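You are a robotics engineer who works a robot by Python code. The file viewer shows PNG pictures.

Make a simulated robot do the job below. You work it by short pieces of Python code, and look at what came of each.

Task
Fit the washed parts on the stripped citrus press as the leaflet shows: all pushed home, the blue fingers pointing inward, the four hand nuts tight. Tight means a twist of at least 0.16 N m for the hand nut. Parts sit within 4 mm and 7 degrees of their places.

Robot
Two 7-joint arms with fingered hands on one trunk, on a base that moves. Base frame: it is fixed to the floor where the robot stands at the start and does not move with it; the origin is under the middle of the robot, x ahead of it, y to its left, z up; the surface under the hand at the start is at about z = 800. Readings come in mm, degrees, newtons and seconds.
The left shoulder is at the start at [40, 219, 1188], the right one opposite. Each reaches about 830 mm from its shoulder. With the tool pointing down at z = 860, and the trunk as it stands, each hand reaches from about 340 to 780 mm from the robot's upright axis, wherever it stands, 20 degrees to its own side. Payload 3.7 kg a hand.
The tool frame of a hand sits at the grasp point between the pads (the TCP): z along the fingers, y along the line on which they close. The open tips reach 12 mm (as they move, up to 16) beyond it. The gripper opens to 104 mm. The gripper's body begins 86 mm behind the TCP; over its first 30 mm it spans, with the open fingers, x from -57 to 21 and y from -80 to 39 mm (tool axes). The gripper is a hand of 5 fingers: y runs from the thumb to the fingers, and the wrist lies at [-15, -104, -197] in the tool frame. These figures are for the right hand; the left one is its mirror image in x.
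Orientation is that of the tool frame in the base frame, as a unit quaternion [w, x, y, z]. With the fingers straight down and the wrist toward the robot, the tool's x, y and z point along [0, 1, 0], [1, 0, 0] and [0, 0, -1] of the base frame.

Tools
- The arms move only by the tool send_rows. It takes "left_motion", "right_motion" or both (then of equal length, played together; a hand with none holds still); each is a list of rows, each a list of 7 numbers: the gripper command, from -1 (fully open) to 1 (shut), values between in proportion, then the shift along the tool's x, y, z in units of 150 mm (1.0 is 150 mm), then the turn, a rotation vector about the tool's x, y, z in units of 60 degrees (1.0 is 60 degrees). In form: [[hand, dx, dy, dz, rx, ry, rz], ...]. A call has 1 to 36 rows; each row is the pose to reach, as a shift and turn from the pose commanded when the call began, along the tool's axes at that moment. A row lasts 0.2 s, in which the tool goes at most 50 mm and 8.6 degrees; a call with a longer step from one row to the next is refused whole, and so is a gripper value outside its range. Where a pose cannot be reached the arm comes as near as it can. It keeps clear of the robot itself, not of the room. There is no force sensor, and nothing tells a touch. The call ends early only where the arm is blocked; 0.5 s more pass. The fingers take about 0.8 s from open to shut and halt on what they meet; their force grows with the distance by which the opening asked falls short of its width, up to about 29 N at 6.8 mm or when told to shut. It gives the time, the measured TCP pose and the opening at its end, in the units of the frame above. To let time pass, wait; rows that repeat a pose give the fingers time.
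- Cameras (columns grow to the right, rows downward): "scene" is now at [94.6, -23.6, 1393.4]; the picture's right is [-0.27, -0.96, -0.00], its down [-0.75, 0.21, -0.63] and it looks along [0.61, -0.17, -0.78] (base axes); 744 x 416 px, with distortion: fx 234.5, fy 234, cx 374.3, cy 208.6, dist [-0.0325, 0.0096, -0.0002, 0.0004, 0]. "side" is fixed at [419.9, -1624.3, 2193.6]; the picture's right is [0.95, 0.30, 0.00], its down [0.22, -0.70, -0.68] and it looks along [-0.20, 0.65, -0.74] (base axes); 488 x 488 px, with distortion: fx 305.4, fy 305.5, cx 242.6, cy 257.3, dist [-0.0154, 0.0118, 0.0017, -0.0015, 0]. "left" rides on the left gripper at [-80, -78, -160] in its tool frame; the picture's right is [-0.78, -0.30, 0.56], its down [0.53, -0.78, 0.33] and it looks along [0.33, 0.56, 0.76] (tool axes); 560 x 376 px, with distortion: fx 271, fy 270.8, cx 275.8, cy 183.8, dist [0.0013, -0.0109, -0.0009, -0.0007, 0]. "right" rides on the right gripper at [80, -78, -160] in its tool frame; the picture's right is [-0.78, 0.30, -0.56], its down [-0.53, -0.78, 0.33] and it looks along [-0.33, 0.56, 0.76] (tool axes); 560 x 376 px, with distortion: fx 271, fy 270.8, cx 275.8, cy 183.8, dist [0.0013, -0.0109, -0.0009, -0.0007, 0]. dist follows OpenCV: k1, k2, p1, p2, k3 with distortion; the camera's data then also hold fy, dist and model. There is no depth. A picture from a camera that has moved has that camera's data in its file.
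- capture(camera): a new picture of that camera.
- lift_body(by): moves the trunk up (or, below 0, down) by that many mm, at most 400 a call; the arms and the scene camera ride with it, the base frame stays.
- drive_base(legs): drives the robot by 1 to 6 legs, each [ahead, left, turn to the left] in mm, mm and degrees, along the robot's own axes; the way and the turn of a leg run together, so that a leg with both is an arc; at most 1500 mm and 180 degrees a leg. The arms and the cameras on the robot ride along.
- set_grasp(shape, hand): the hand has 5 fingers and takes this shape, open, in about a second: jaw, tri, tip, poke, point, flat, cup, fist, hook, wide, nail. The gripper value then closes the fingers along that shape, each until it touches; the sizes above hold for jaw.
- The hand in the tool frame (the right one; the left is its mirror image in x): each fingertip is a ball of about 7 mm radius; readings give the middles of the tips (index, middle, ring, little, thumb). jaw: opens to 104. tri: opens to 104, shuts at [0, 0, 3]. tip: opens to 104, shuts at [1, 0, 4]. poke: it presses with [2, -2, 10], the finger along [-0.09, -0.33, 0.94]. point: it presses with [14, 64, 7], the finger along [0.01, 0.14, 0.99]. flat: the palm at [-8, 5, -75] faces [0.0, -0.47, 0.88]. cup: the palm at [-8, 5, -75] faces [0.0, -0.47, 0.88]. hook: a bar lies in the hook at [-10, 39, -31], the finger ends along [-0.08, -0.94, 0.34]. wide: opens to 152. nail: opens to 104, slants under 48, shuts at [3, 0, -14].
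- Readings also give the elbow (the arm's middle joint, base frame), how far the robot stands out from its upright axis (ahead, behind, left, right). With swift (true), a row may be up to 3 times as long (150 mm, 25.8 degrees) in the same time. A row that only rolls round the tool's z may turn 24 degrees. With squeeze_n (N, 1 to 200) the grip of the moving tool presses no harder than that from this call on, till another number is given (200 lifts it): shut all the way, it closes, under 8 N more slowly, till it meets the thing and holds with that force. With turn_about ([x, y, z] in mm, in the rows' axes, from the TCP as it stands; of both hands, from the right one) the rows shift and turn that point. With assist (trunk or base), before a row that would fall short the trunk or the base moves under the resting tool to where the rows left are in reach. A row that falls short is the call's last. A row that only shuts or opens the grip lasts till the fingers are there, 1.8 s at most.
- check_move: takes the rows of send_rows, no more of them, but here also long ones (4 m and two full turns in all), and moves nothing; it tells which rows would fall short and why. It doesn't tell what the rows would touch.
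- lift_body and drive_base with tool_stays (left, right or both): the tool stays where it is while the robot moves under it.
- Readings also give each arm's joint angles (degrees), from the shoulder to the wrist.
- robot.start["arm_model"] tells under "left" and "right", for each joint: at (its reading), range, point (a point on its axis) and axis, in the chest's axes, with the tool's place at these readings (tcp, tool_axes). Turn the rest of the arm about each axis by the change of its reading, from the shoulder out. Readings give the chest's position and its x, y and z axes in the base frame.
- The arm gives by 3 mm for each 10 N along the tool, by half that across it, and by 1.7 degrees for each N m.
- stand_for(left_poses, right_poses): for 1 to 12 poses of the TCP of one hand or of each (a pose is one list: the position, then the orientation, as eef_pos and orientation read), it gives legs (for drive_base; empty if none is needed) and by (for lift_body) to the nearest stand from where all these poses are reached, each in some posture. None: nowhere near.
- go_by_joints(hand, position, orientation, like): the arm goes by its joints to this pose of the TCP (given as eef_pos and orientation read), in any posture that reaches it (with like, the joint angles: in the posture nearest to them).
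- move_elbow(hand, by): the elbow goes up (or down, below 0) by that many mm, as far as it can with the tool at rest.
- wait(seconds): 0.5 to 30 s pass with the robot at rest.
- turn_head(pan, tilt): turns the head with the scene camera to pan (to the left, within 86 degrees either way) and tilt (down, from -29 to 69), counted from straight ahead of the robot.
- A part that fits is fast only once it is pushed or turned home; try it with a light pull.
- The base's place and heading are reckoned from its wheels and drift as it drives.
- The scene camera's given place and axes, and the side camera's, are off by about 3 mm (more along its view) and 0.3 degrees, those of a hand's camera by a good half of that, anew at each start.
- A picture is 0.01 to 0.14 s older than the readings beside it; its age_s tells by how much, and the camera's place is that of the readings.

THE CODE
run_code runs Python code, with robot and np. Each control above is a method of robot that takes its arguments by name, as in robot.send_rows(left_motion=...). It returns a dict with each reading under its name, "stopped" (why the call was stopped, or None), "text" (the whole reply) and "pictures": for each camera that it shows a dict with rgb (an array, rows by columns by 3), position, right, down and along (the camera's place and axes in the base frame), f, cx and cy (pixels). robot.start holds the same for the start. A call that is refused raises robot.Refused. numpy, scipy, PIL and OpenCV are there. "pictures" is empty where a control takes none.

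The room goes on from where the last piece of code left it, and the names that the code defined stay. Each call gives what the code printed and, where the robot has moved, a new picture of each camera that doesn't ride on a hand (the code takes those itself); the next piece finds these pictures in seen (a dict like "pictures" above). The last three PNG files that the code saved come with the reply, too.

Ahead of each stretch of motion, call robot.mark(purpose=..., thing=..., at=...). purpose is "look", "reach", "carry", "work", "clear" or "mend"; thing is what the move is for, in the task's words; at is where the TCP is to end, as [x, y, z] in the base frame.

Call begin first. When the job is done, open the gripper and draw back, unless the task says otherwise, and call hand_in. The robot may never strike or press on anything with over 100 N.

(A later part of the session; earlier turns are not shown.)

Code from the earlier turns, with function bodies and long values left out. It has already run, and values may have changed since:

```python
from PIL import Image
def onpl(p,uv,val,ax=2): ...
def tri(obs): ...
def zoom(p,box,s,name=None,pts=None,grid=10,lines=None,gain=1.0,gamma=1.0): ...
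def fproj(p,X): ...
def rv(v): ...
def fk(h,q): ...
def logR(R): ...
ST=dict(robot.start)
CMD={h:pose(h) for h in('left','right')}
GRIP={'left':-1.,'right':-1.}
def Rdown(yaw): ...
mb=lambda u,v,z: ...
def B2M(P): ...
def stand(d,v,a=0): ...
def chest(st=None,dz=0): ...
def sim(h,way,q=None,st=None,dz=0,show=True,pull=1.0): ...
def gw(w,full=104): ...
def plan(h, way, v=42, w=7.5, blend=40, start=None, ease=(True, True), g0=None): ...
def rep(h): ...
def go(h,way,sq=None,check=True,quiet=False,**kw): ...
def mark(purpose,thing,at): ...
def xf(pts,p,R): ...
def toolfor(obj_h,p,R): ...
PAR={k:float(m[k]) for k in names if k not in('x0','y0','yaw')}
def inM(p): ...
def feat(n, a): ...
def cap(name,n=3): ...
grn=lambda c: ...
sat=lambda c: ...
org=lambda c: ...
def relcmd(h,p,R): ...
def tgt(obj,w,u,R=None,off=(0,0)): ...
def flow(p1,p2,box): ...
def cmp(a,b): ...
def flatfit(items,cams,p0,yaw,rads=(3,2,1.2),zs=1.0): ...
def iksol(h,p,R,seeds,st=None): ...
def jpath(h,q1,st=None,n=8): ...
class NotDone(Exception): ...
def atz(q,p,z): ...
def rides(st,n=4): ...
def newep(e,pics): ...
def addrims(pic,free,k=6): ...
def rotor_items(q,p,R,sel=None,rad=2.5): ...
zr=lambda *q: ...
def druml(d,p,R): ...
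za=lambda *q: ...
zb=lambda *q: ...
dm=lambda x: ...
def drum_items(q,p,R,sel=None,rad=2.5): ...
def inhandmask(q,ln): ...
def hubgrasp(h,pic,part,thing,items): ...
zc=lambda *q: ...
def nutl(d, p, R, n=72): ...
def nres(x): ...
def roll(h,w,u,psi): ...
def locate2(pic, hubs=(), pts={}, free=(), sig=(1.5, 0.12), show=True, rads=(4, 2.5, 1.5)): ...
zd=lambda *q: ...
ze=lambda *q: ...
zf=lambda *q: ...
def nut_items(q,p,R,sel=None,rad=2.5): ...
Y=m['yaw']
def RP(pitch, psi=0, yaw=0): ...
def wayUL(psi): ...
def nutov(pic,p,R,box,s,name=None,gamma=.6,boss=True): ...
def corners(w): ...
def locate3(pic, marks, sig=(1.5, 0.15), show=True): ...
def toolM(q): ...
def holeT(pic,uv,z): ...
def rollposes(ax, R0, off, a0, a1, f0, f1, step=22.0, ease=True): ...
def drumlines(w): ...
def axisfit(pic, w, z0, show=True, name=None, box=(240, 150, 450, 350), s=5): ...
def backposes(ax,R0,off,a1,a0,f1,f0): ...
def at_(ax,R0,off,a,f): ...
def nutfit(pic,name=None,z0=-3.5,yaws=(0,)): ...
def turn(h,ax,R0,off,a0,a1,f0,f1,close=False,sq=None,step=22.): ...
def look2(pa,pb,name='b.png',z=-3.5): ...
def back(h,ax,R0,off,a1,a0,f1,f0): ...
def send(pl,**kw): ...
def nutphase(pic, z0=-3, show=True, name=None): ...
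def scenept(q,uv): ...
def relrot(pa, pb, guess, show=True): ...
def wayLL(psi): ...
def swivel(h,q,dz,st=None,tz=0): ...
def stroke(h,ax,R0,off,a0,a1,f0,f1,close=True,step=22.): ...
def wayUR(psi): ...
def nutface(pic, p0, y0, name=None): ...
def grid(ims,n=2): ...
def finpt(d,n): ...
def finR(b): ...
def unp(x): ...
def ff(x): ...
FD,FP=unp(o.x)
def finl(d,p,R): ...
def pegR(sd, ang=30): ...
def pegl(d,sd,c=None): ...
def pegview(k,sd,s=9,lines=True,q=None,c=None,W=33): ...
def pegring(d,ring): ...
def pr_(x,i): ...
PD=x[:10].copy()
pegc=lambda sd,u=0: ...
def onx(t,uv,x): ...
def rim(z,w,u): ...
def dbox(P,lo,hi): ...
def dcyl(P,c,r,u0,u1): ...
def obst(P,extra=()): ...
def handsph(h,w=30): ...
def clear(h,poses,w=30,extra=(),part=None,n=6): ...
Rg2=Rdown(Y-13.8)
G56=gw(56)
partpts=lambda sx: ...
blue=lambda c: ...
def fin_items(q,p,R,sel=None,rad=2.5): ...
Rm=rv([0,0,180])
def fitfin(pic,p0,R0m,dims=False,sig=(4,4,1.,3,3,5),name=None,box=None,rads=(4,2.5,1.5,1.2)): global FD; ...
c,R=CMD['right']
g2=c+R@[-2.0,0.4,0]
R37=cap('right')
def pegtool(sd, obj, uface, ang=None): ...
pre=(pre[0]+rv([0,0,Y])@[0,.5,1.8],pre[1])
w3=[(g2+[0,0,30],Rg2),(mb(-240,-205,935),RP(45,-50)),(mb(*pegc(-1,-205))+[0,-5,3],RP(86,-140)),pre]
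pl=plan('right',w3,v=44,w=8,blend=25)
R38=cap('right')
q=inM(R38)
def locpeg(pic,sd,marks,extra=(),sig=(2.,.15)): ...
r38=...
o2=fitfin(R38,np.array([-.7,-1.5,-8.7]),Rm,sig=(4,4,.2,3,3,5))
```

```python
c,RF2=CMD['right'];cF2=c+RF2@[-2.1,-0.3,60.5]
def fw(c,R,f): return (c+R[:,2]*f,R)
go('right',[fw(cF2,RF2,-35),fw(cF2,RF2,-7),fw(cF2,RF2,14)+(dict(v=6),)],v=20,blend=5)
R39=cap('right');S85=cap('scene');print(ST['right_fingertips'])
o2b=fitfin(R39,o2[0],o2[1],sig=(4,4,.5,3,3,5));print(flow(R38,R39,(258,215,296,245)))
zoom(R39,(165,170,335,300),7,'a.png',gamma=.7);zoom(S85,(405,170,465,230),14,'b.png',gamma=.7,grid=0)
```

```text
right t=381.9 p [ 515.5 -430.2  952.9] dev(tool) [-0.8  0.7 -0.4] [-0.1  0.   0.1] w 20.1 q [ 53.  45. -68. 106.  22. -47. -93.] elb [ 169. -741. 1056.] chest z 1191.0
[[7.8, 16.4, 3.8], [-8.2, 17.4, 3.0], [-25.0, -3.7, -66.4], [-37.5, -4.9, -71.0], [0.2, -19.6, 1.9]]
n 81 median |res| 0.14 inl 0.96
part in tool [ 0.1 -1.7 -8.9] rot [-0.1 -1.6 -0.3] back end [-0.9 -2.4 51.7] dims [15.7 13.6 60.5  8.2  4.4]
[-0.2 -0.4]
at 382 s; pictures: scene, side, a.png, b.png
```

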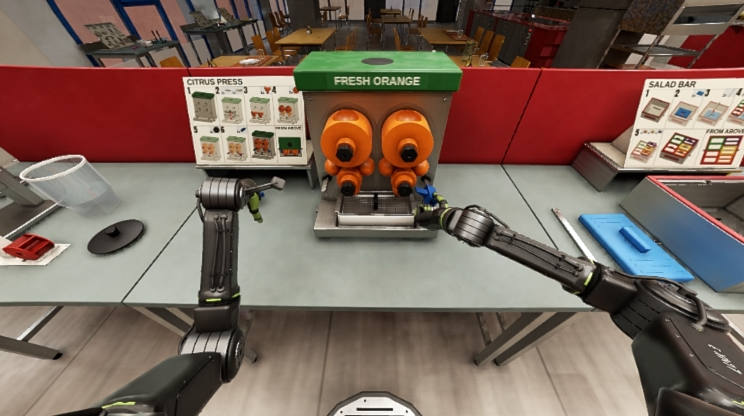

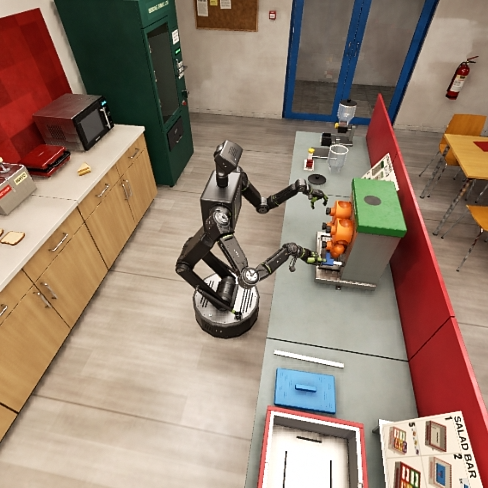

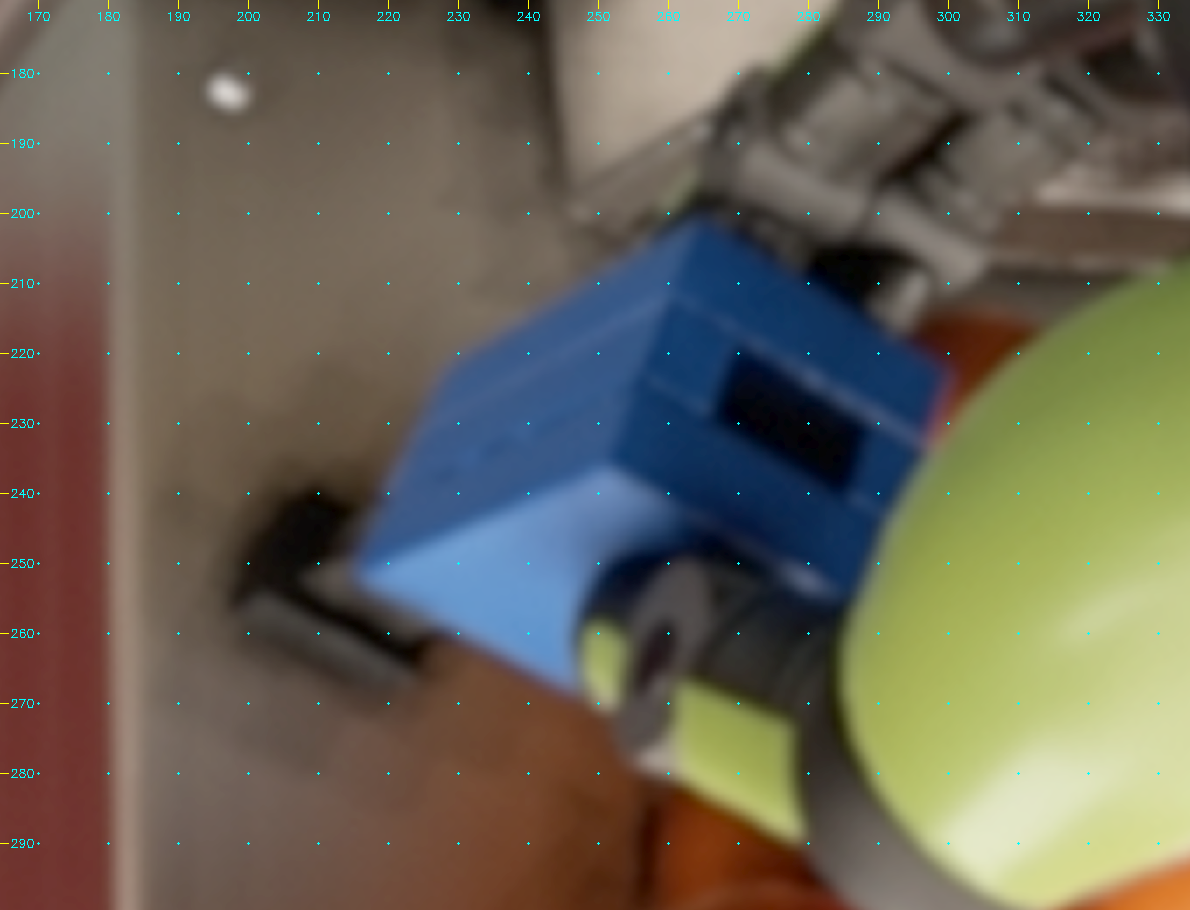

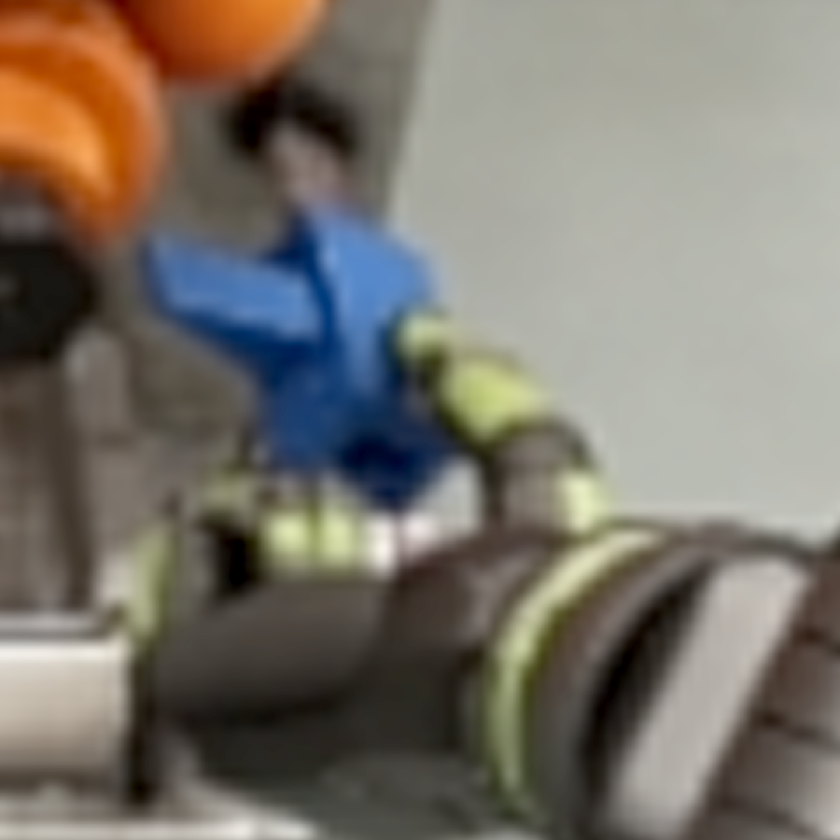

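```python
cF2=cF2+RF2@[-0.6,0,0]
mark('work','blue finger (right): push home',fw(cF2,RF2,60)[0])
go('right',[fw(cF2,RF2,52),fw(cF2,RF2,65.5)+(dict(v=5),)],v=12,blend=4)
R40=cap('right');S86=cap('scene');print(ST['right_fingertips'])
o2c=fitfin(R40,o2[0],o2[1],sig=(4,4,1.5,3,3,5));print(flow(R39,R40,(258,215,296,245)))
zoom(R40,(165,150,335,300),7,'a.png',gamma=.7);zoom(S86,(405,160,465,220),14,'b.png',gamma=.7,grid=0);zoom(R40,(0,0,560,376),2,'c.png',grid=0,gamma=.8)
```

```text
right t=383.8 p [ 560.7 -423.8  951.4] dev(tool) [-0.4  2.4 -6.3] [-0.2  0.2  0.1] w 20.1 q [ 58.  40. -70.  94.  28. -42. -98.] elb [ 190. -720. 1059.] chest z 1191.6
[[7.8, 16.4, 3.8], [-7.8, 15.1, 3.2], [-25.0, -3.7, -66.4], [-37.5, -4.9, -71.0], [1.2, -20.6, 2.4]]
n 55 median |res| 0.13 inl 0.93
part in tool [  2.2  -4.5 -14.3] rot [1.3 0.5 2.3] back end [ 3.5 -6.6 46.2] dims [15.7 13.6 60.5  8.2  4.4]
[nan nan]
at 384 s; pictures: scene, side, a.png, b.png, c.png
```

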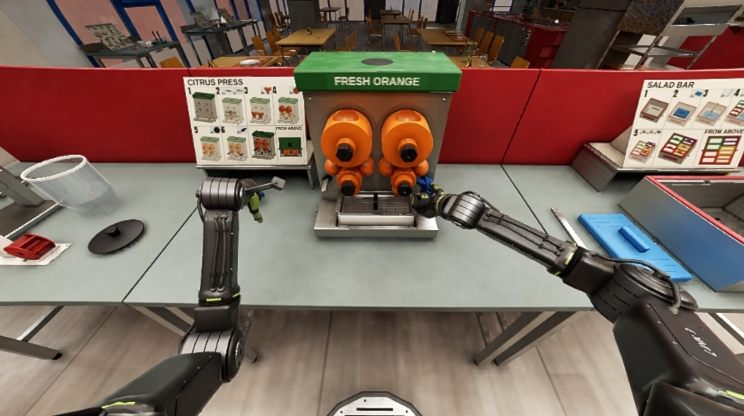

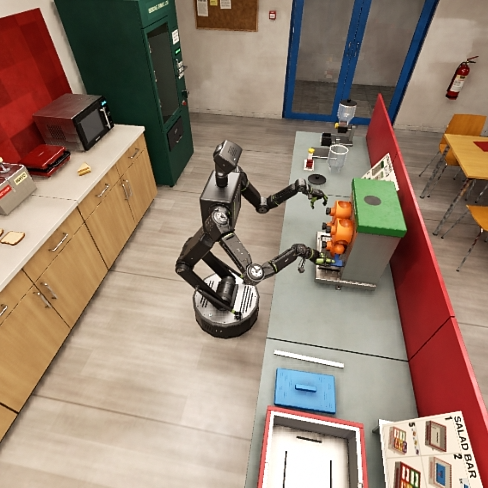

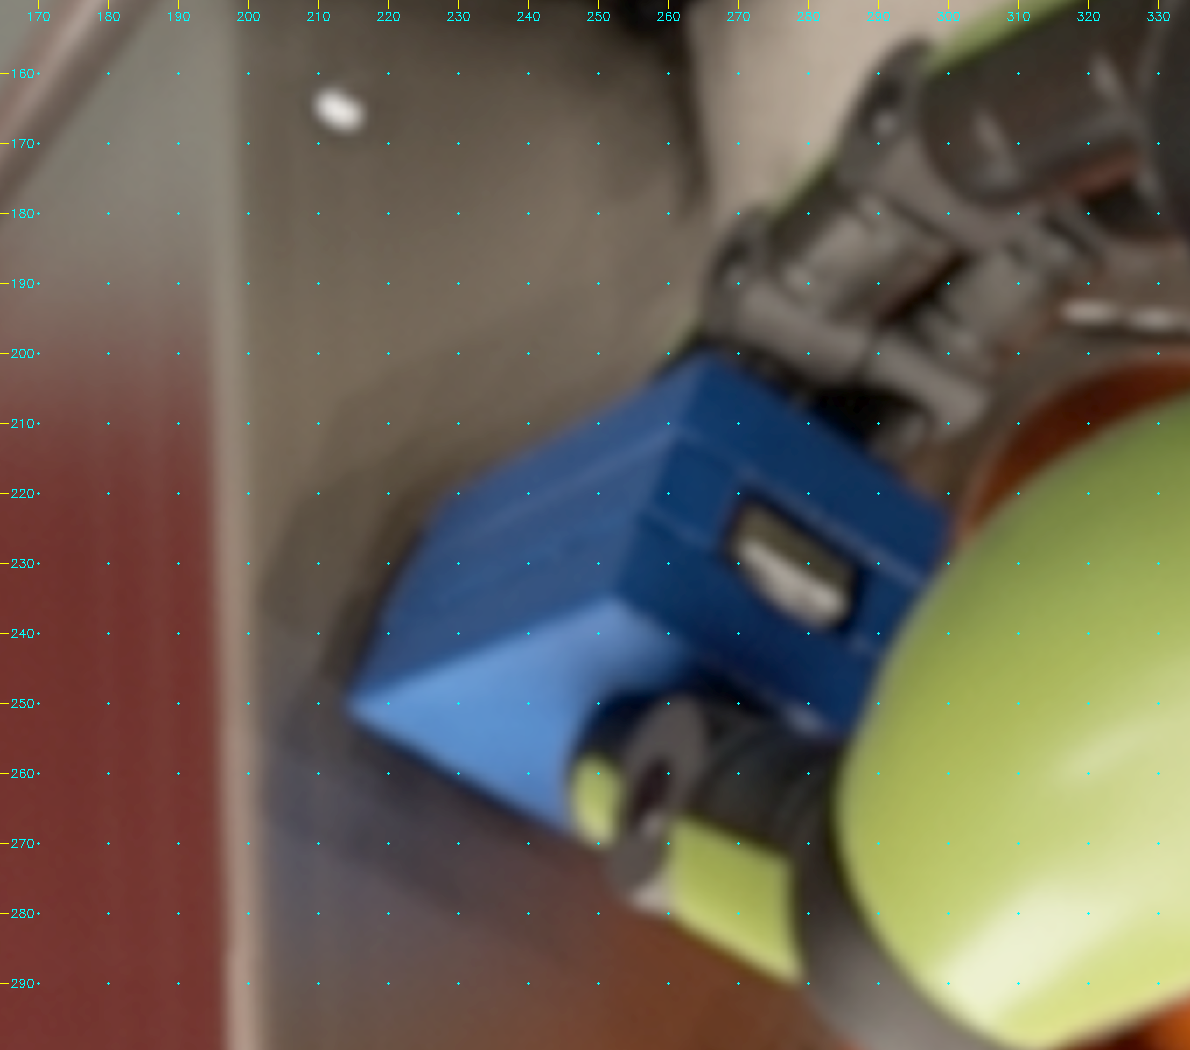

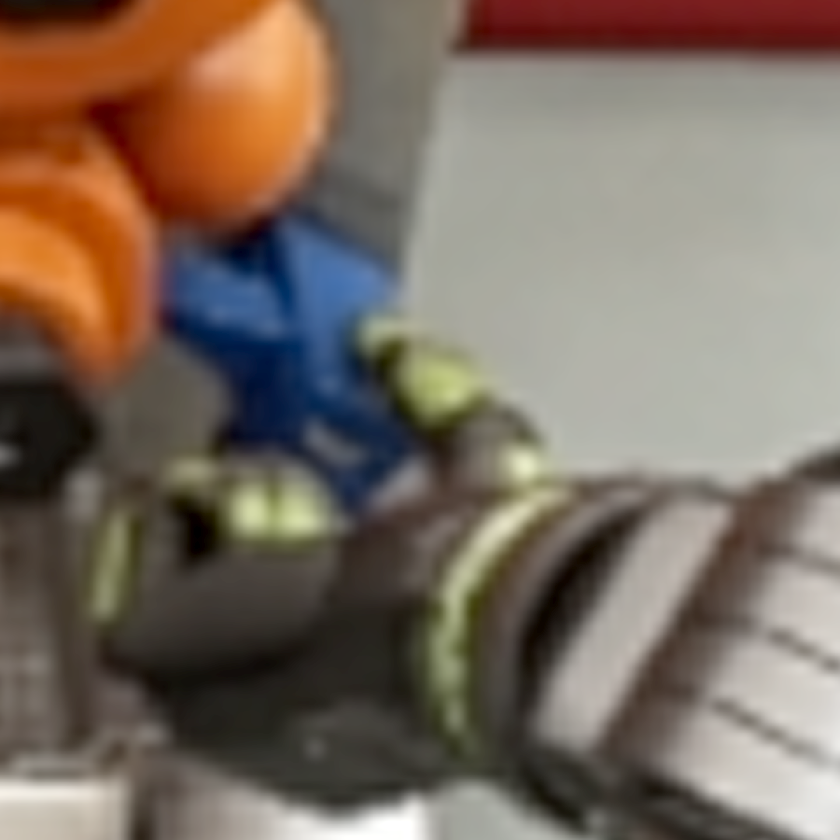

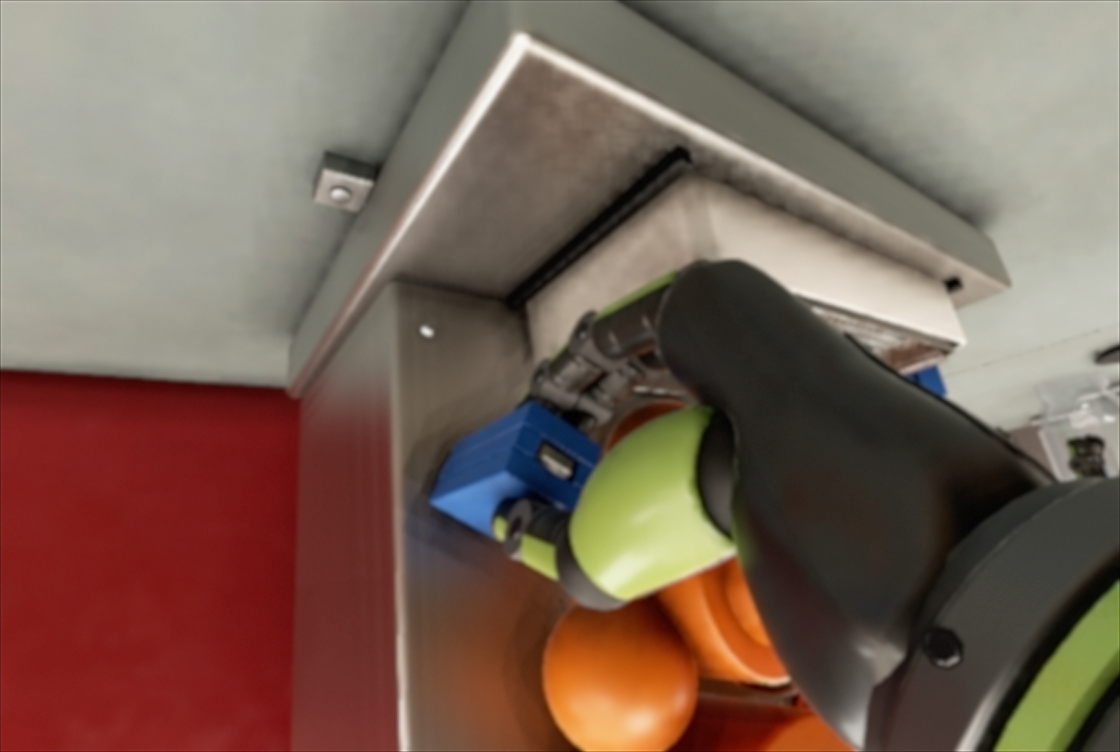

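```python
go('right',[fw(cF2,RF2,56.5)],v=5)
R41=cap('right');print(ST['right_fingertips']);relrot(R40,R41,0);print(flow(R40,R41,(266,218,290,242)))
bx=(200,185,310,285)
Image.fromarray(np.hstack([zoom(R40,bx,6,gamma=.7),zoom(R41,bx,6,gamma=.7)])).save('a.png')
```

```text
right t=384.9 p [ 558.4 -424.3  951.4] dev(tool) [-0.2  2.2  0.4] [-0.1  0.1  0. ] w 20.1 q [ 57.  40. -70.  95.  27. -43. -98.] elb [ 189. -719. 1059.] chest z 1188.6
[[7.8, 16.4, 3.8], [-7.8, 16.6, 2.3], [-25.0, -3.7, -66.4], [-37.5, -4.9, -71.0], [1.4, -20.2, 1.8]]
moved [ 0.   0.2 -1.9] turned [0.04, 0.04, -0.09] n 50 res 0.16
[-1.3  0.7]
at 385 s; pictures: scene, side, a.png
```

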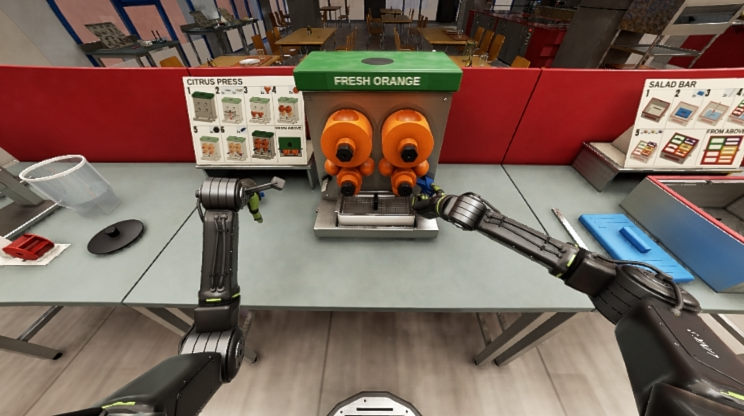

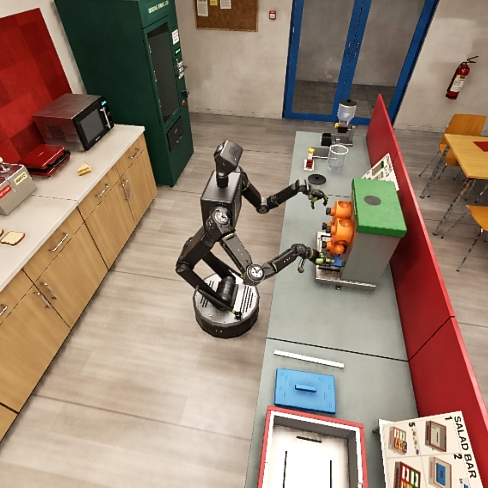

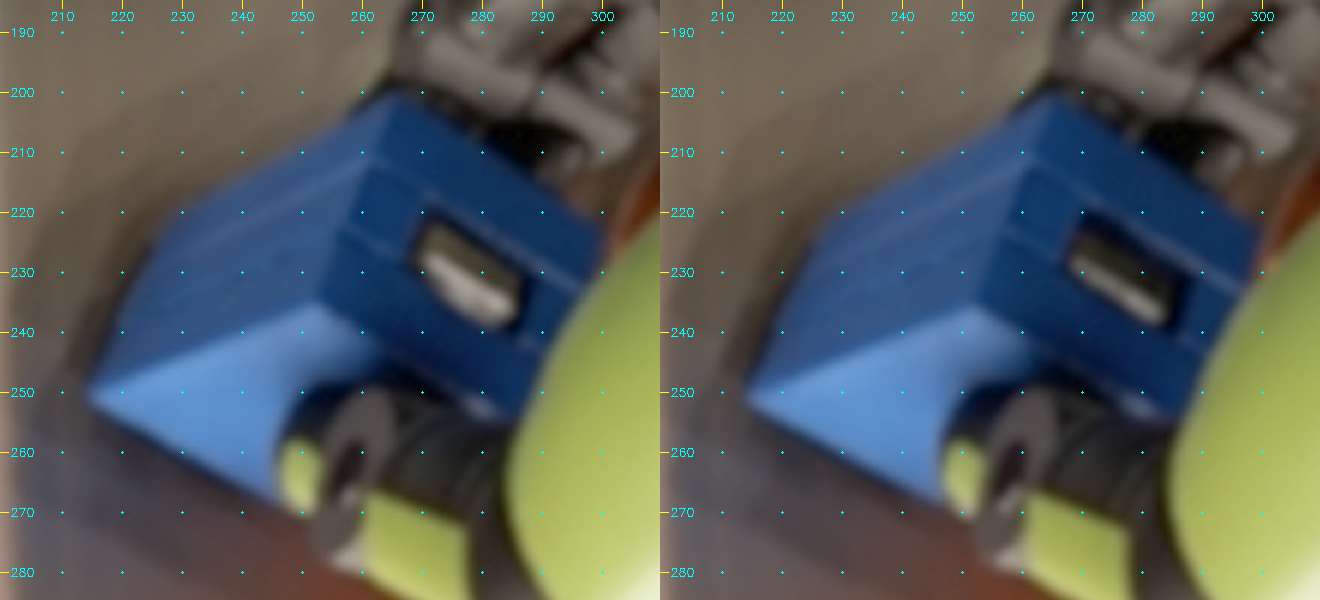

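```python
go('right',[fw(cF2,RF2,67)],v=5)
R42=cap('right');relrot(R40,R42,0);print(flow(R40,R42,(266,218,290,242)))
mark('clear','blue finger (right)',fw(cF2,RF2,-30)[0])
G42=gw(42)
send({'right':([fw(cF2,RF2,62.5),fw(cF2,RF2,61.5)],[1.,G42])},check=False)
R43=cap('right');print(ST['right_fingertips'],ST['right_width'])
Image.fromarray(np.hstack([zoom(R42,bx,6,gamma=.7),zoom(R43,bx,6,gamma=.7)])).save('a.png')
```

```text
right t=385.9 p [ 561.8 -424.1  951.7] dev(tool) [-0.2  1.9 -6.7] [-0.3  0.   0. ] w 20.3 q [ 58.  40. -70.  94.  28. -42. -98.] elb [ 193. -717. 1060.] chest z 1189.1
moved [ 0.4 -0.1  0.2] turned [-0.1, 0.05, 0.07] n 50 res 0.20
[0.6 0.3]
right t=387.4 p [ 562.5 -424.8  952.1] dev(tool) [ 0.3  1.1 -0.6] [-0.1  0.3  0.1] w 43.6 q [ 58.  40. -70.  94.  28. -43. -98.] elb [ 192. -722. 1059.] chest z 1190.3
[[8.6, 29.2, 3.4], [-7.8, 27.6, 2.8], [-25.2, -5.8, -57.7], [-37.0, -7.9, -63.5], [-0.4, -29.8, 2.2]] 43.6
at 387 s; pictures: scene, side, a.png
```

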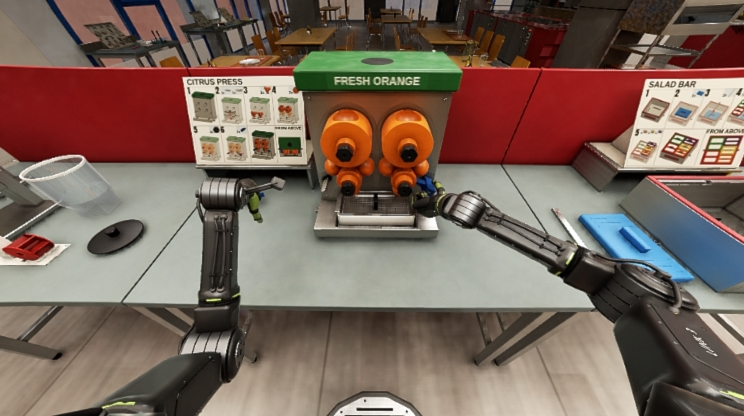

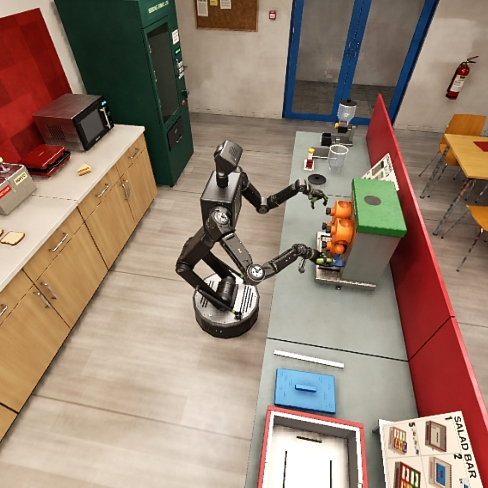

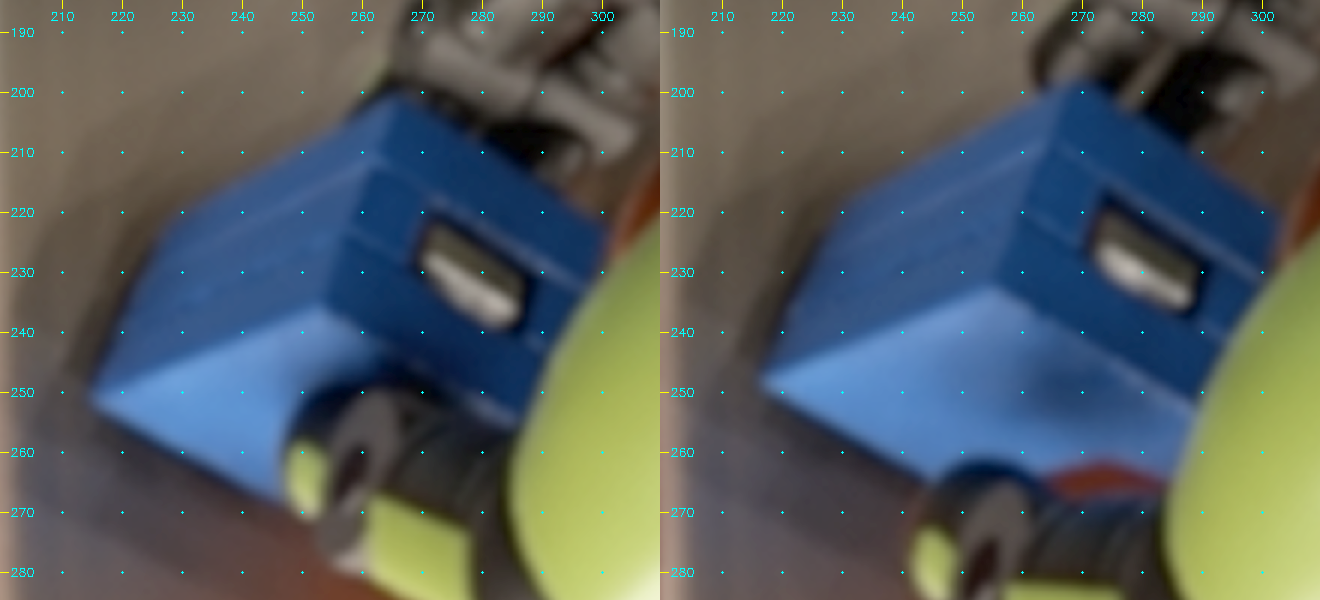

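```python
import inspect
print(Y, ST['robot x, y, heading'], ST['chest position'])
for h in CMD:
    rep(h); print(h,'M',B2M(CMD[h][0]).round(1), GRIP[h])
print(B2M(cF2), RF2.round(3))
print(FD, PD, Rm)
p=cap('scene'); 
from PIL import Image
Image.fromarray(p['rgb']).resize((1488,832),Image.LANCZOS).save('/tmp/s.png')
p2=cap('left'); Image.fromarray(p2['rgb']).resize((1120,752),Image.LANCZOS).save('/tmp/l.png')
p3=cap('side'); Image.fromarray(p3['rgb']).resize((976,976),Image.LANCZOS).save('/tmp/d.png')
```

```text
6.592211725444006 [-111.8, -342.2, 6.8] [-110.6, -343.0, 1190.3]
left t=387.4 p [424.   63.7 945. ] dev(tool) [-0.8 -2.8 -0.6] [-0.2 -0.3  0. ] w 60.8 q [ 30.  13.   3. 102.  -4. -86.  18.] elb [ 64. -27. 936.] chest z 1190.3
left M [-140.  345.  945.] -0.1923076923076923
right t=387.4 p [ 562.5 -424.8  952.1] dev(tool) [ 0.3  1.1 -0.6] [-0.1  0.3  0.1] w 43.6 q [ 58.  40. -70.  94.  28. -43. -98.] elb [ 192. -722. 1059.] chest z 1190.3
right M [ -60.2 -158.4  953.2] 0.1923076923076923
[-121.7 -158.5  953.4] [[ 0.1 -0.1  1. ]
 [-0.9  0.5  0.1]
 [-0.5 -0.9 -0. ]]
[15.7 13.6 60.5  8.2  4.4 52.8  6.3  1.1 19.7 39.8] [ 8.2  4.2 29.4 64.7 71.2  6.   1.8 11.9  8.1 11.9] [[-1. -0.  0.]
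 [ 0. -1.  0.]
 [ 0.  0.  1.]]
at 387 s; pictures: s.png, l.png, d.png
```

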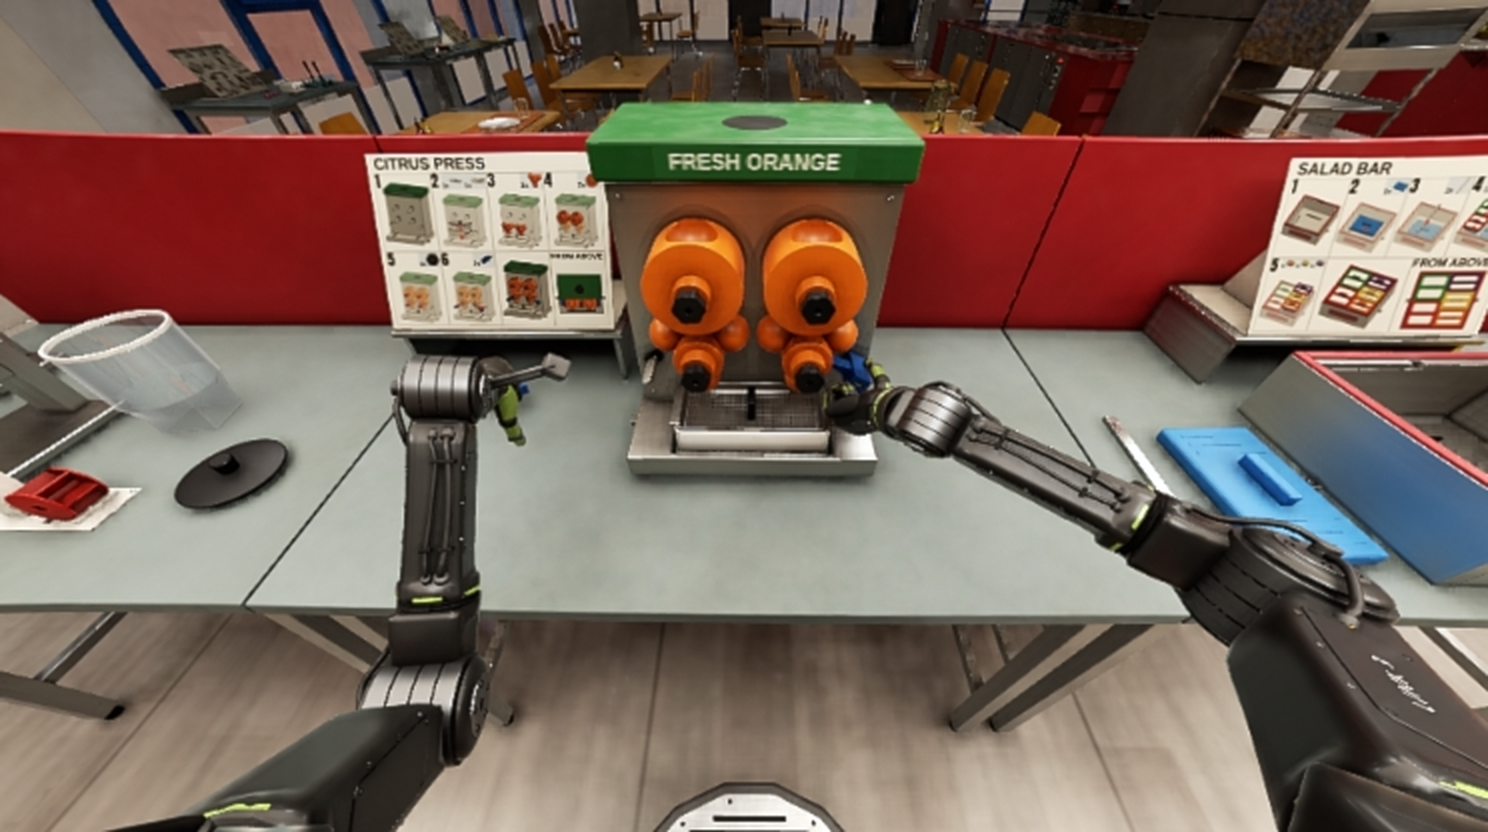

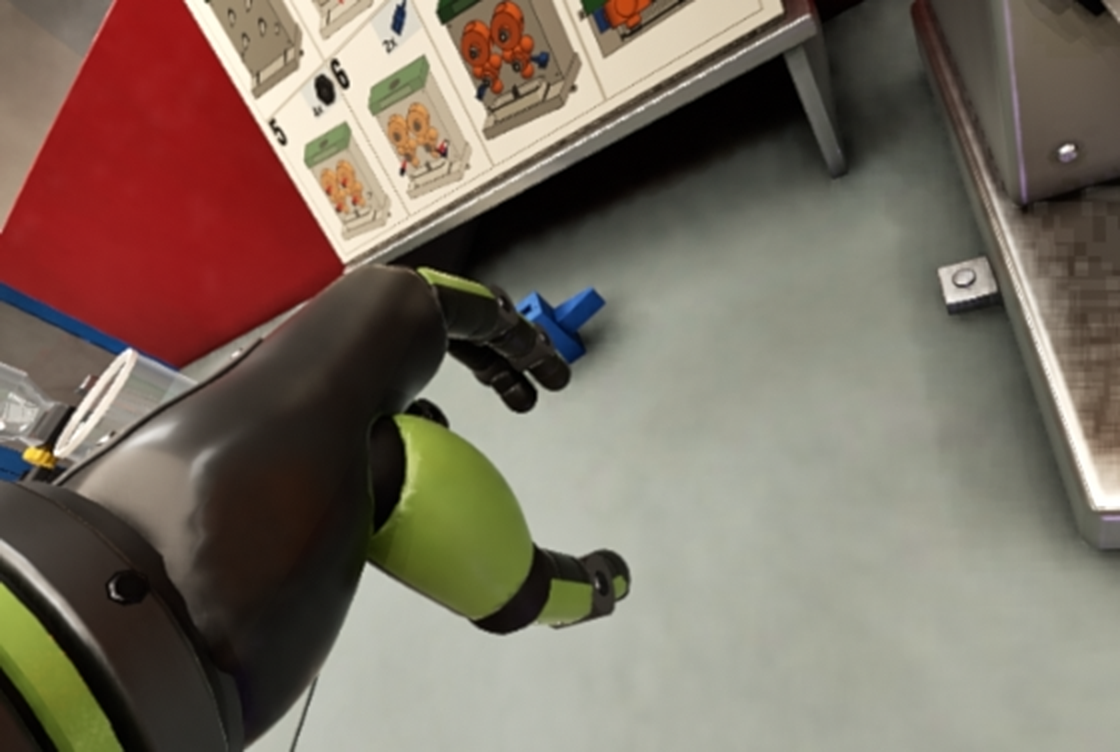

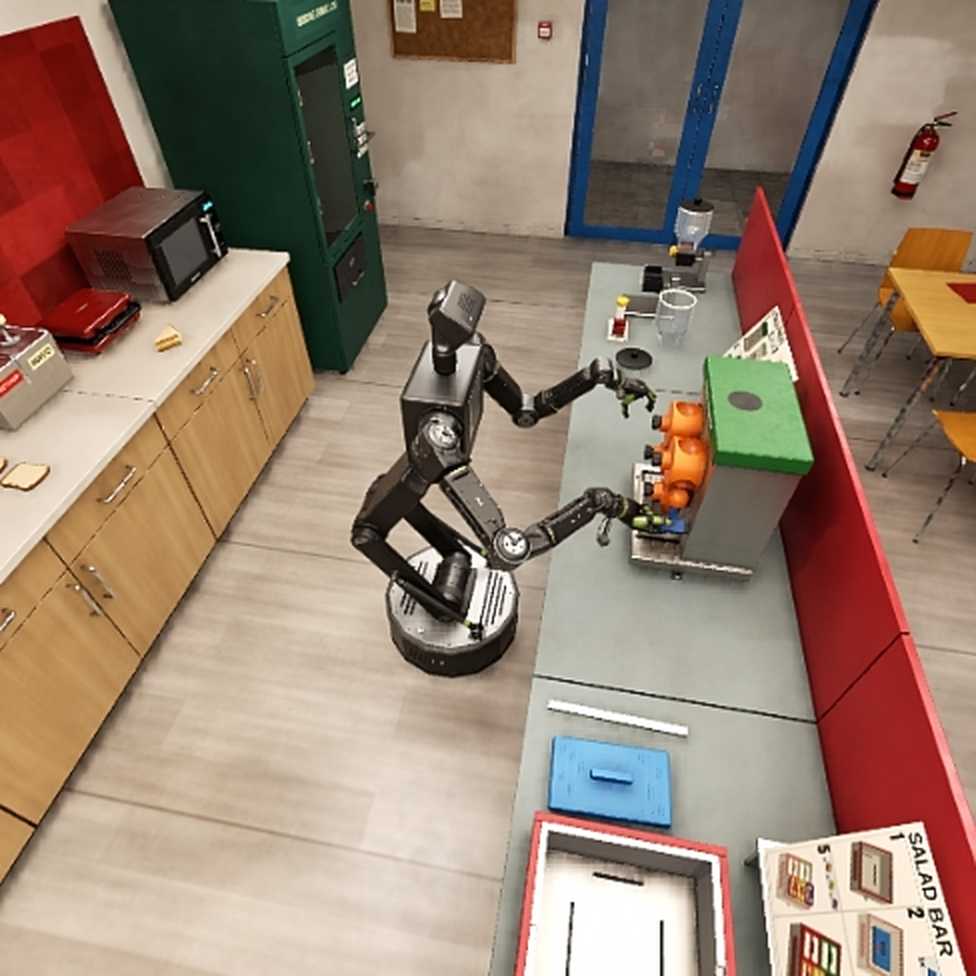

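```python
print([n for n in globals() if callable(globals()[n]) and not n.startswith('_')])
qL=inM(p2); qS=inM(p)
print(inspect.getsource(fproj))
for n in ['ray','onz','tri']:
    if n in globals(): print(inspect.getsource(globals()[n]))
```

```text
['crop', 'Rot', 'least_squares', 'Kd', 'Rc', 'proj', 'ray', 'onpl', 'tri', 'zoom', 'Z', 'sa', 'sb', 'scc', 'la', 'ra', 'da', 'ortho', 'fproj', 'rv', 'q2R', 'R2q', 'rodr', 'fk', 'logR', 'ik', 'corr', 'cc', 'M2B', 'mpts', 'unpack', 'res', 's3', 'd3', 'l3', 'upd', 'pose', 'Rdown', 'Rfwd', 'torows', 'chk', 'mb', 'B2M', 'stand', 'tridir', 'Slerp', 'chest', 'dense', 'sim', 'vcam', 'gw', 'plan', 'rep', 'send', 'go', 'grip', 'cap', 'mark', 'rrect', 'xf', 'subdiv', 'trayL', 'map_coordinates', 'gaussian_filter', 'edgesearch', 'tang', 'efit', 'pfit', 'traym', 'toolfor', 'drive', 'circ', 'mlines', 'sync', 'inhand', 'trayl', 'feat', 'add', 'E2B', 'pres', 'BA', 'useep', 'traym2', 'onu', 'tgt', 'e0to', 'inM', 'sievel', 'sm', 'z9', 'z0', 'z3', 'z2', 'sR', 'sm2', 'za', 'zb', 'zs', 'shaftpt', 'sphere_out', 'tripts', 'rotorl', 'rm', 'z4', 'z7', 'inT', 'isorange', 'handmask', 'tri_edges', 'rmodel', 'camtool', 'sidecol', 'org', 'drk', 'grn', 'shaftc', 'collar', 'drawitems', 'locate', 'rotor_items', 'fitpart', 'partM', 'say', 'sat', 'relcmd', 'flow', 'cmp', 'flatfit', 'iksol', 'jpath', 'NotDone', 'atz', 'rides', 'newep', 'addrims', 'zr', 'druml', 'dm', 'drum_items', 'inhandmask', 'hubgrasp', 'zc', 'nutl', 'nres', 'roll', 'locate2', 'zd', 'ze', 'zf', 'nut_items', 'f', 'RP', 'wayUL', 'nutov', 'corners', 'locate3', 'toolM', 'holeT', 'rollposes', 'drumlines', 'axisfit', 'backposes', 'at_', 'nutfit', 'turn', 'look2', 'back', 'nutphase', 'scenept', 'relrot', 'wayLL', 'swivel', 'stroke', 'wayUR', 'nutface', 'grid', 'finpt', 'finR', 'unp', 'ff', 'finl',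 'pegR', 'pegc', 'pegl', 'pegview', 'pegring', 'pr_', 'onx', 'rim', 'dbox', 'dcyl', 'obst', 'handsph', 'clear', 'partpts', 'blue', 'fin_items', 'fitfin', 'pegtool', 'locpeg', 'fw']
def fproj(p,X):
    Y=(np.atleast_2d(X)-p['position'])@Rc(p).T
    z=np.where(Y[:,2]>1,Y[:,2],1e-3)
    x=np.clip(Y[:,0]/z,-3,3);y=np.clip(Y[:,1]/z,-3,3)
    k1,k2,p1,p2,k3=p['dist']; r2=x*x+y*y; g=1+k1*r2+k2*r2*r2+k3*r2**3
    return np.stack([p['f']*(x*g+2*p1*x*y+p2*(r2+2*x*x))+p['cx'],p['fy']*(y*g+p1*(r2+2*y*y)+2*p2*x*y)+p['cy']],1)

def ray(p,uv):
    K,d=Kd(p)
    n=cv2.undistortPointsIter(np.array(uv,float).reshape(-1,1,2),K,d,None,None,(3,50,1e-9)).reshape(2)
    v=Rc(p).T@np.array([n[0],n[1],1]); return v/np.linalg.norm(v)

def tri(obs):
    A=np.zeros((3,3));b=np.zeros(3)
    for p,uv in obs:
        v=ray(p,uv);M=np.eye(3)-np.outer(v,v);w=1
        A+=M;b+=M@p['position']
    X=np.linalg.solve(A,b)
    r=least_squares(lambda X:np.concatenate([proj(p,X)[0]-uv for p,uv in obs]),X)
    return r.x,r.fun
at 387 s; pictures: none, as the robot has not moved
```

```python
print('leg foot', onpl(qL,(838/2,172/2),798.4), onpl(qS,(625/2,376/2),798.4))
print('front-right corner top', tri([(qL,(815/2,17/2)),(qS,(625/2,337/2))]))
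print('front-left corner', tri([(qL,(345/2,268/2)),(qS,(391/2,334/2))]))
zoom(p,(180,130,330,230),8,'/tmp/z.png') if False else None
```

```text
leg foot [124.6 262.7 798.4] [127.7 261.4 798.4]
front-right corner top (array([127.8, 246.6, 904.9]), array([ 0.6,  0.5, -1.2, -2.3]))
front-left corner (array([105.9, 675.2, 922.2]), array([ 0.1,  0.8,  0.4, -1.6]))
at 387 s; pictures: none, as the robot has not moved
```

```python
Rg=Rdown(Y+26.7); pg=mb(36,482,849)
objL=(np.array([0,0,-8.5]),Rm)
pre=pegtool(+1,objL,-191); home=pegtool(+1,objL,-72)
print(B2M(pre[0]),B2M(home[0]))
for st_ in [(620,40,0),(600,60,0),(600,100,0),(620,120,0),(640,160,0),(650,200,0),(620,60,10),(640,120,10)]:
    st=stand(*st_); print(st_)
    sim('left',[(pg+[0,0,70],Rg),(pg,Rg),(pg+[0,0,40],Rg),(mb(-150,330,960),RP(45,-10,15)),pre,home],st=st)
```

```text
[-182.5  161.6  952. ] [-63.5 161.6 952. ]
(620, 40, 0)
   [585. 222. 919.] [ 53.  20.   5.  57.   2. -75.  10.] elb [ 233.   68. 1026.] err 0.0 maxstep 10
   [585. 222. 849.] [ 49.  19.   5.  51.   2. -65.  12.] elb [ 222.   62. 1008.] err 0.0 maxstep 4
   [585. 222. 889.] [ 51.  20.   5.  55.   2. -71.  11.] elb [ 227.   66. 1017.] err 0.0 maxstep 3
   [418.  50. 960.] [ -9.   3.   1. 133. -27. -48.  32.] elb [-31. -55. 874.] err 0.0 maxstep 14
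   [ 405. -121.  952.] [ -11.    7.  -33.  102. -128.  -60.  147.] elb [-47. -49. 877.] err 0.2 maxstep 39
   [ 523. -108.  952.] [  10.    6.  -34.   83. -118.  -60.  148.] elb [ 67. -43. 881.] err 0.0 maxstep 5
(600, 60, 0)
   [585. 222. 919.] [ 47.  19.   5.  67.   2. -81.  12.] elb [ 236.   82. 1002.] err 0.0 maxstep 9
   [585. 222. 849.] [ 43.  18.   5.  62.   1. -70.  13.] elb [222.  76. 982.] err 0.0 maxstep 4
   [585. 222. 889.] [ 45.  19.   5.  65.   2. -76.  13.] elb [229.  80. 993.] err 0.0 maxstep 3
   [418.  50. 960.] [-12.   2.  -3. 137. -32. -49.  35.] elb [-33. -43. 877.] err 0.0 maxstep 12
   [ 405. -121.  952.] [ -13.    6.  -36.  103. -130.  -63.  145.] elb [-40. -36. 878.] err 0.0 maxstep 41
   [ 523. -108.  952.] [   8.    4.  -36.   85. -119.  -62.  146.] elb [ 74. -31. 878.] err 0.0 maxstep 4
(600, 100, 0)
   [585. 222. 919.] [ 46.  15.   3.  72.  -1. -83.  16.] elb [234. 103. 993.] err 0.0 maxstep 9
   [585. 222. 849.] [ 41.  15.   3.  66.  -2. -73.  17.] elb [217.  97. 972.] err 0.0 maxstep 4
   [585. 222. 889.] [ 44.  15.   3.  70.  -1. -79.  17.] elb [226. 101. 983.] err 0.0 maxstep 3
   [418.  50. 960.] [-11.   3. -13. 136. -43. -54.  42.] elb [-31.  -3. 876.] err 0.0 maxstep 11
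   [ 405. -121.  952.] [  -9.    3.  -42.   98. -129.  -67.  141.] elb [-24. -10. 875.] err 0.0 maxstep 21
   [ 523. -108.  952.] [  11.    1.  -41.   81. -118.  -66.  143.] elb [ 87.  -9. 882.] err 0.0 maxstep 4
(620, 120, 0)
   [585. 222. 919.] [ 49.  13.   1.  66.  -3. -81.  18.] elb [ 227.  109. 1005.] err 0.0 maxstep 11
   [585. 222. 849.] [ 45.  13.   1.  60.  -4. -71.  20.] elb [212. 105. 985.] err 0.0 maxstep 4
   [585. 222. 889.] [ 47.  13.   1.  64.  -3. -77.  19.] elb [219. 108. 995.] err 0.0 maxstep 3
   [418.  50. 960.] [ -6.   3. -17. 132. -47. -57.  46.] elb [-26.  20. 873.] err 0.0 maxstep 12
   [ 405. -121.  952.] [  -3.    2.  -46.   94. -125.  -70.  138.] elb [-13.   4. 873.] err 0.0 maxstep 15
   [ 523. -108.  952.] [  16.   -1.  -44.   74. -115.  -69.  143.] elb [ 94.  -0. 890.] err 0.0 maxstep 5
(640, 160, 0)
   [585. 222. 919.] [ 53.   9.  -2.  61.  -7. -79.  21.] elb [ 219.  126. 1016.] err 0.0 maxstep 10
   [585. 222. 849.] [ 48.   9.  -2.  55.  -7. -69.  24.] elb [205. 123. 997.] err 0.0 maxstep 4
   [585. 222. 889.] [ 50.  10.  -2.  59.  -6. -75.  23.] elb [ 212.  126. 1007.] err 0.0 maxstep 3
   [418.  50. 960.] [  1.   3. -26. 126. -53. -63.  51.] elb [-14.  58. 874.] err 0.0 maxstep 12
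   [ 405. -121.  952.] [   6.   -1.  -53.   85. -119.  -76.  135.] elb [ 10.  29. 876.] err 0.0 maxstep 12
   [ 523. -108.  952.] [  24.   -6.  -50.   63. -111.  -75.  144.] elb [109.  15. 909.] err 0.0 maxstep 6
(650, 200, 0)
   [585. 222. 919.] [ 54.   6.  -4.  58.  -9. -79.  25.] elb [ 214.  145. 1022.] err 0.0 maxstep 10
   [585. 222. 849.] [ 50.   6.  -5.  52. -10. -69.  28.] elb [ 201.  143. 1004.] err 0.0 maxstep 4
   [585. 222. 889.] [ 52.   6.  -5.  56.  -9. -75.  27.] elb [ 207.  146. 1013.] err 0.0 maxstep 3
   [418.  50. 960.] [  6.   2. -33. 121. -57. -69.  55.] elb [ -0.  92. 877.] err 0.0 maxstep 12
   [ 405. -121.  952.] [  12.   -5.  -59.   77. -114.  -82.  133.] elb [ 33.  47. 886.] err 0.0 maxstep 10
   [ 523. -108.  952.] [  30.  -12.  -56.   51. -106.  -80.  145.] elb [123.  24. 931.] err 0.0 maxstep 7
(620, 60, 10)
   [585. 222. 919.] [ 62.   9.  -4.  42.  -1. -68.  13.] elb [ 220.   74. 1063.] err 0.0 maxstep 15
   [585. 222. 849.] [ 60.   8.  -5.  32.  -1. -57.  15.] elb [ 217.   70. 1052.] err 0.0 maxstep 4
   [585. 222. 889.] [ 61.   9.  -5.  39.  -0. -64.  14.] elb [ 217.   73. 1056.] err 0.0 maxstep 4
   [418.  50. 960.] [ -1.   4. -15. 127. -33. -51.  37.] elb [-31. -31. 873.] err 0.0 maxstep 18
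   [ 405. -121.  952.] [  -4.    3.  -42.   95. -129.  -59.  147.] elb [-50. -54. 873.] err 0.1 maxstep 38
   [ 523. -108.  952.] [  17.   -2.  -44.   72. -119.  -61.  150.] elb [ 68. -45. 892.] err 0.0 maxstep 5
(640, 120, 10)
   [585. 222. 919.] [ 64.   3.  -7.  38.  -4. -68.  20.] elb [ 209.  102. 1072.] err 0.0 maxstep 14
   [585. 222. 849.] [ 63.   2.  -8.  27.  -5. -55.  22.] elb [ 208.   99. 1065.] err 0.0 maxstep 5
   [585. 222. 889.] [ 63.   3.  -8.  35.  -4. -63.  21.] elb [ 207.  102. 1065.] err 0.0 maxstep 4
   [418.  50. 960.] [  5.   3. -27. 121. -44. -58.  47.] elb [-26.  26. 876.] err 0.0 maxstep 19
   [ 405. -121.  952.] [   6.   -1.  -54.   85. -121.  -69.  140.] elb [-20.  -5. 877.] err 0.0 maxstep 14
   [ 523. -108.  952.] [  26.   -9.  -53.   59. -113.  -70.  149.] elb [ 89. -15. 916.] err 0.0 maxstep 7
at 387 s; pictures: none, as the robot has not moved
```

```python
am=robot.start['arm_model']['left']
print(am if len(str(am))<2500 else str(am)[:2500])
cp,cR=chest()
ims=[]
for h,box in (('left',(185,160,300,275)),('right',(410,160,525,275))):
    pp,RR,pts,axs=fk(h,np.array(ST[h+'_joint angles'],float))
    W=cp+cR@pts[5];a=cR@axs[5];print(h,'wrist',B2M(W),'axis',a.round(2),[B2M(cp+cR@x).round(0) for x in pts])
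    e1=np.cross(a,[0,0,1.]);e1/=np.linalg.norm(e1);e2=np.cross(a,e1);t=np.linspace(0,2*np.pi,40)
    Ls=[W+a*s+33*(np.outer(np.cos(t),e1)+np.outer(np.sin(t),e2)) for s in(-40,40)]+[np.array([W-a*60,W+a*60])]
    ims.append(zoom(p,box,7,None,lines=Ls,grid=0))
Image.fromarray(np.hstack(ims)).save('/tmp/w.png')
clear('left',[pre,home],30,part=partpts(-1),n=10)
```

```text
{'at': [125.03, 9.6, -69.24, 98.43, 91.11, -110.43, 88.77], 'range': [[-66.0, 170.0], [-23.0, 147.0], [-147.0, 147.0], [2.0, 144.0], [-164.0, 164.0], [-115.0, 115.0], [-172.0, 172.0]], 'point': [[38.8, 153.3, 0.3], [38.8, 221.8, 0.1], [115.6, 237.8, 54.0], [293.2, 256.7, 187.4], [290.8, 169.7, 227.3], [252.3, -16.7, 286.0], [285.4, -16.8, 242.1]], 'axis': [[0.0, -1.0, 0.0023], [-0.5748, 0.0018, 0.8183], [-0.8068, -0.1681, -0.5664], [0.5859, -0.3511, -0.7304], [0.1936, 0.9358, -0.2946], [-0.7981, -0.0244, -0.602], [-0.6022, 0.0028, 0.7983]], 'slides': [False, False, False, False, False, False, False], 'tcp': [356.8, -32.4, 88.9], 'tool_axes': [[-0.0007, 1.0, -0.004], [1.0, 0.0007, 0.0005], [0.0005, -0.004, -1.0]]}
left wrist [-282.7  302.2 1116.2] axis [ 0.3 -0.9 -0.2] [array([-682.,  154., 1190.]), array([-682.,  222., 1190.]), array([-636.,  244., 1110.]), array([-511.,  296.,  932.]), array([-429.,  301.,  981.]), array([-283.,  302., 1116.]), array([-245.,  319., 1080.])]
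right wrist [-258.3 -193.3 1054.5] axis [ 0.7 -0.4  0.6] [array([-681., -147., 1191.]), array([-681., -216., 1191.]), array([-619., -277., 1153.]), array([-461., -406., 1062.]), array([-386., -346., 1054.]), array([-258., -193., 1054.]), array([-214., -177., 1025.])]
    ('wrist', 'counter') 6 [-183.0, 162.0, 952.0]
    ('thumbMCP', 'tray') 6 [-64.0, 162.0, 952.0]
    ('part', 'rotLL') 7 [-64.0, 162.0, 952.0]
    ('part', 'body') 13 [-64.0, 162.0, 952.0]
    ('part', 'nutLL') 19 [-64.0, 162.0, 952.0]
    ('thumbIP', 'tray') 20 [-64.0, 162.0, 952.0]
    ('palm', 'tray') 26 [-64.0, 162.0, 952.0]
    ('part', 'ballLL30') 32 [-64.0, 162.0, 952.0]
    ('thumb', 'tray') 32 [-64.0, 162.0, 952.0]
    ('dip-9', 'ballLL30') 32 [-64.0, 162.0, 952.0]
at 387 s; pictures: w.png
```

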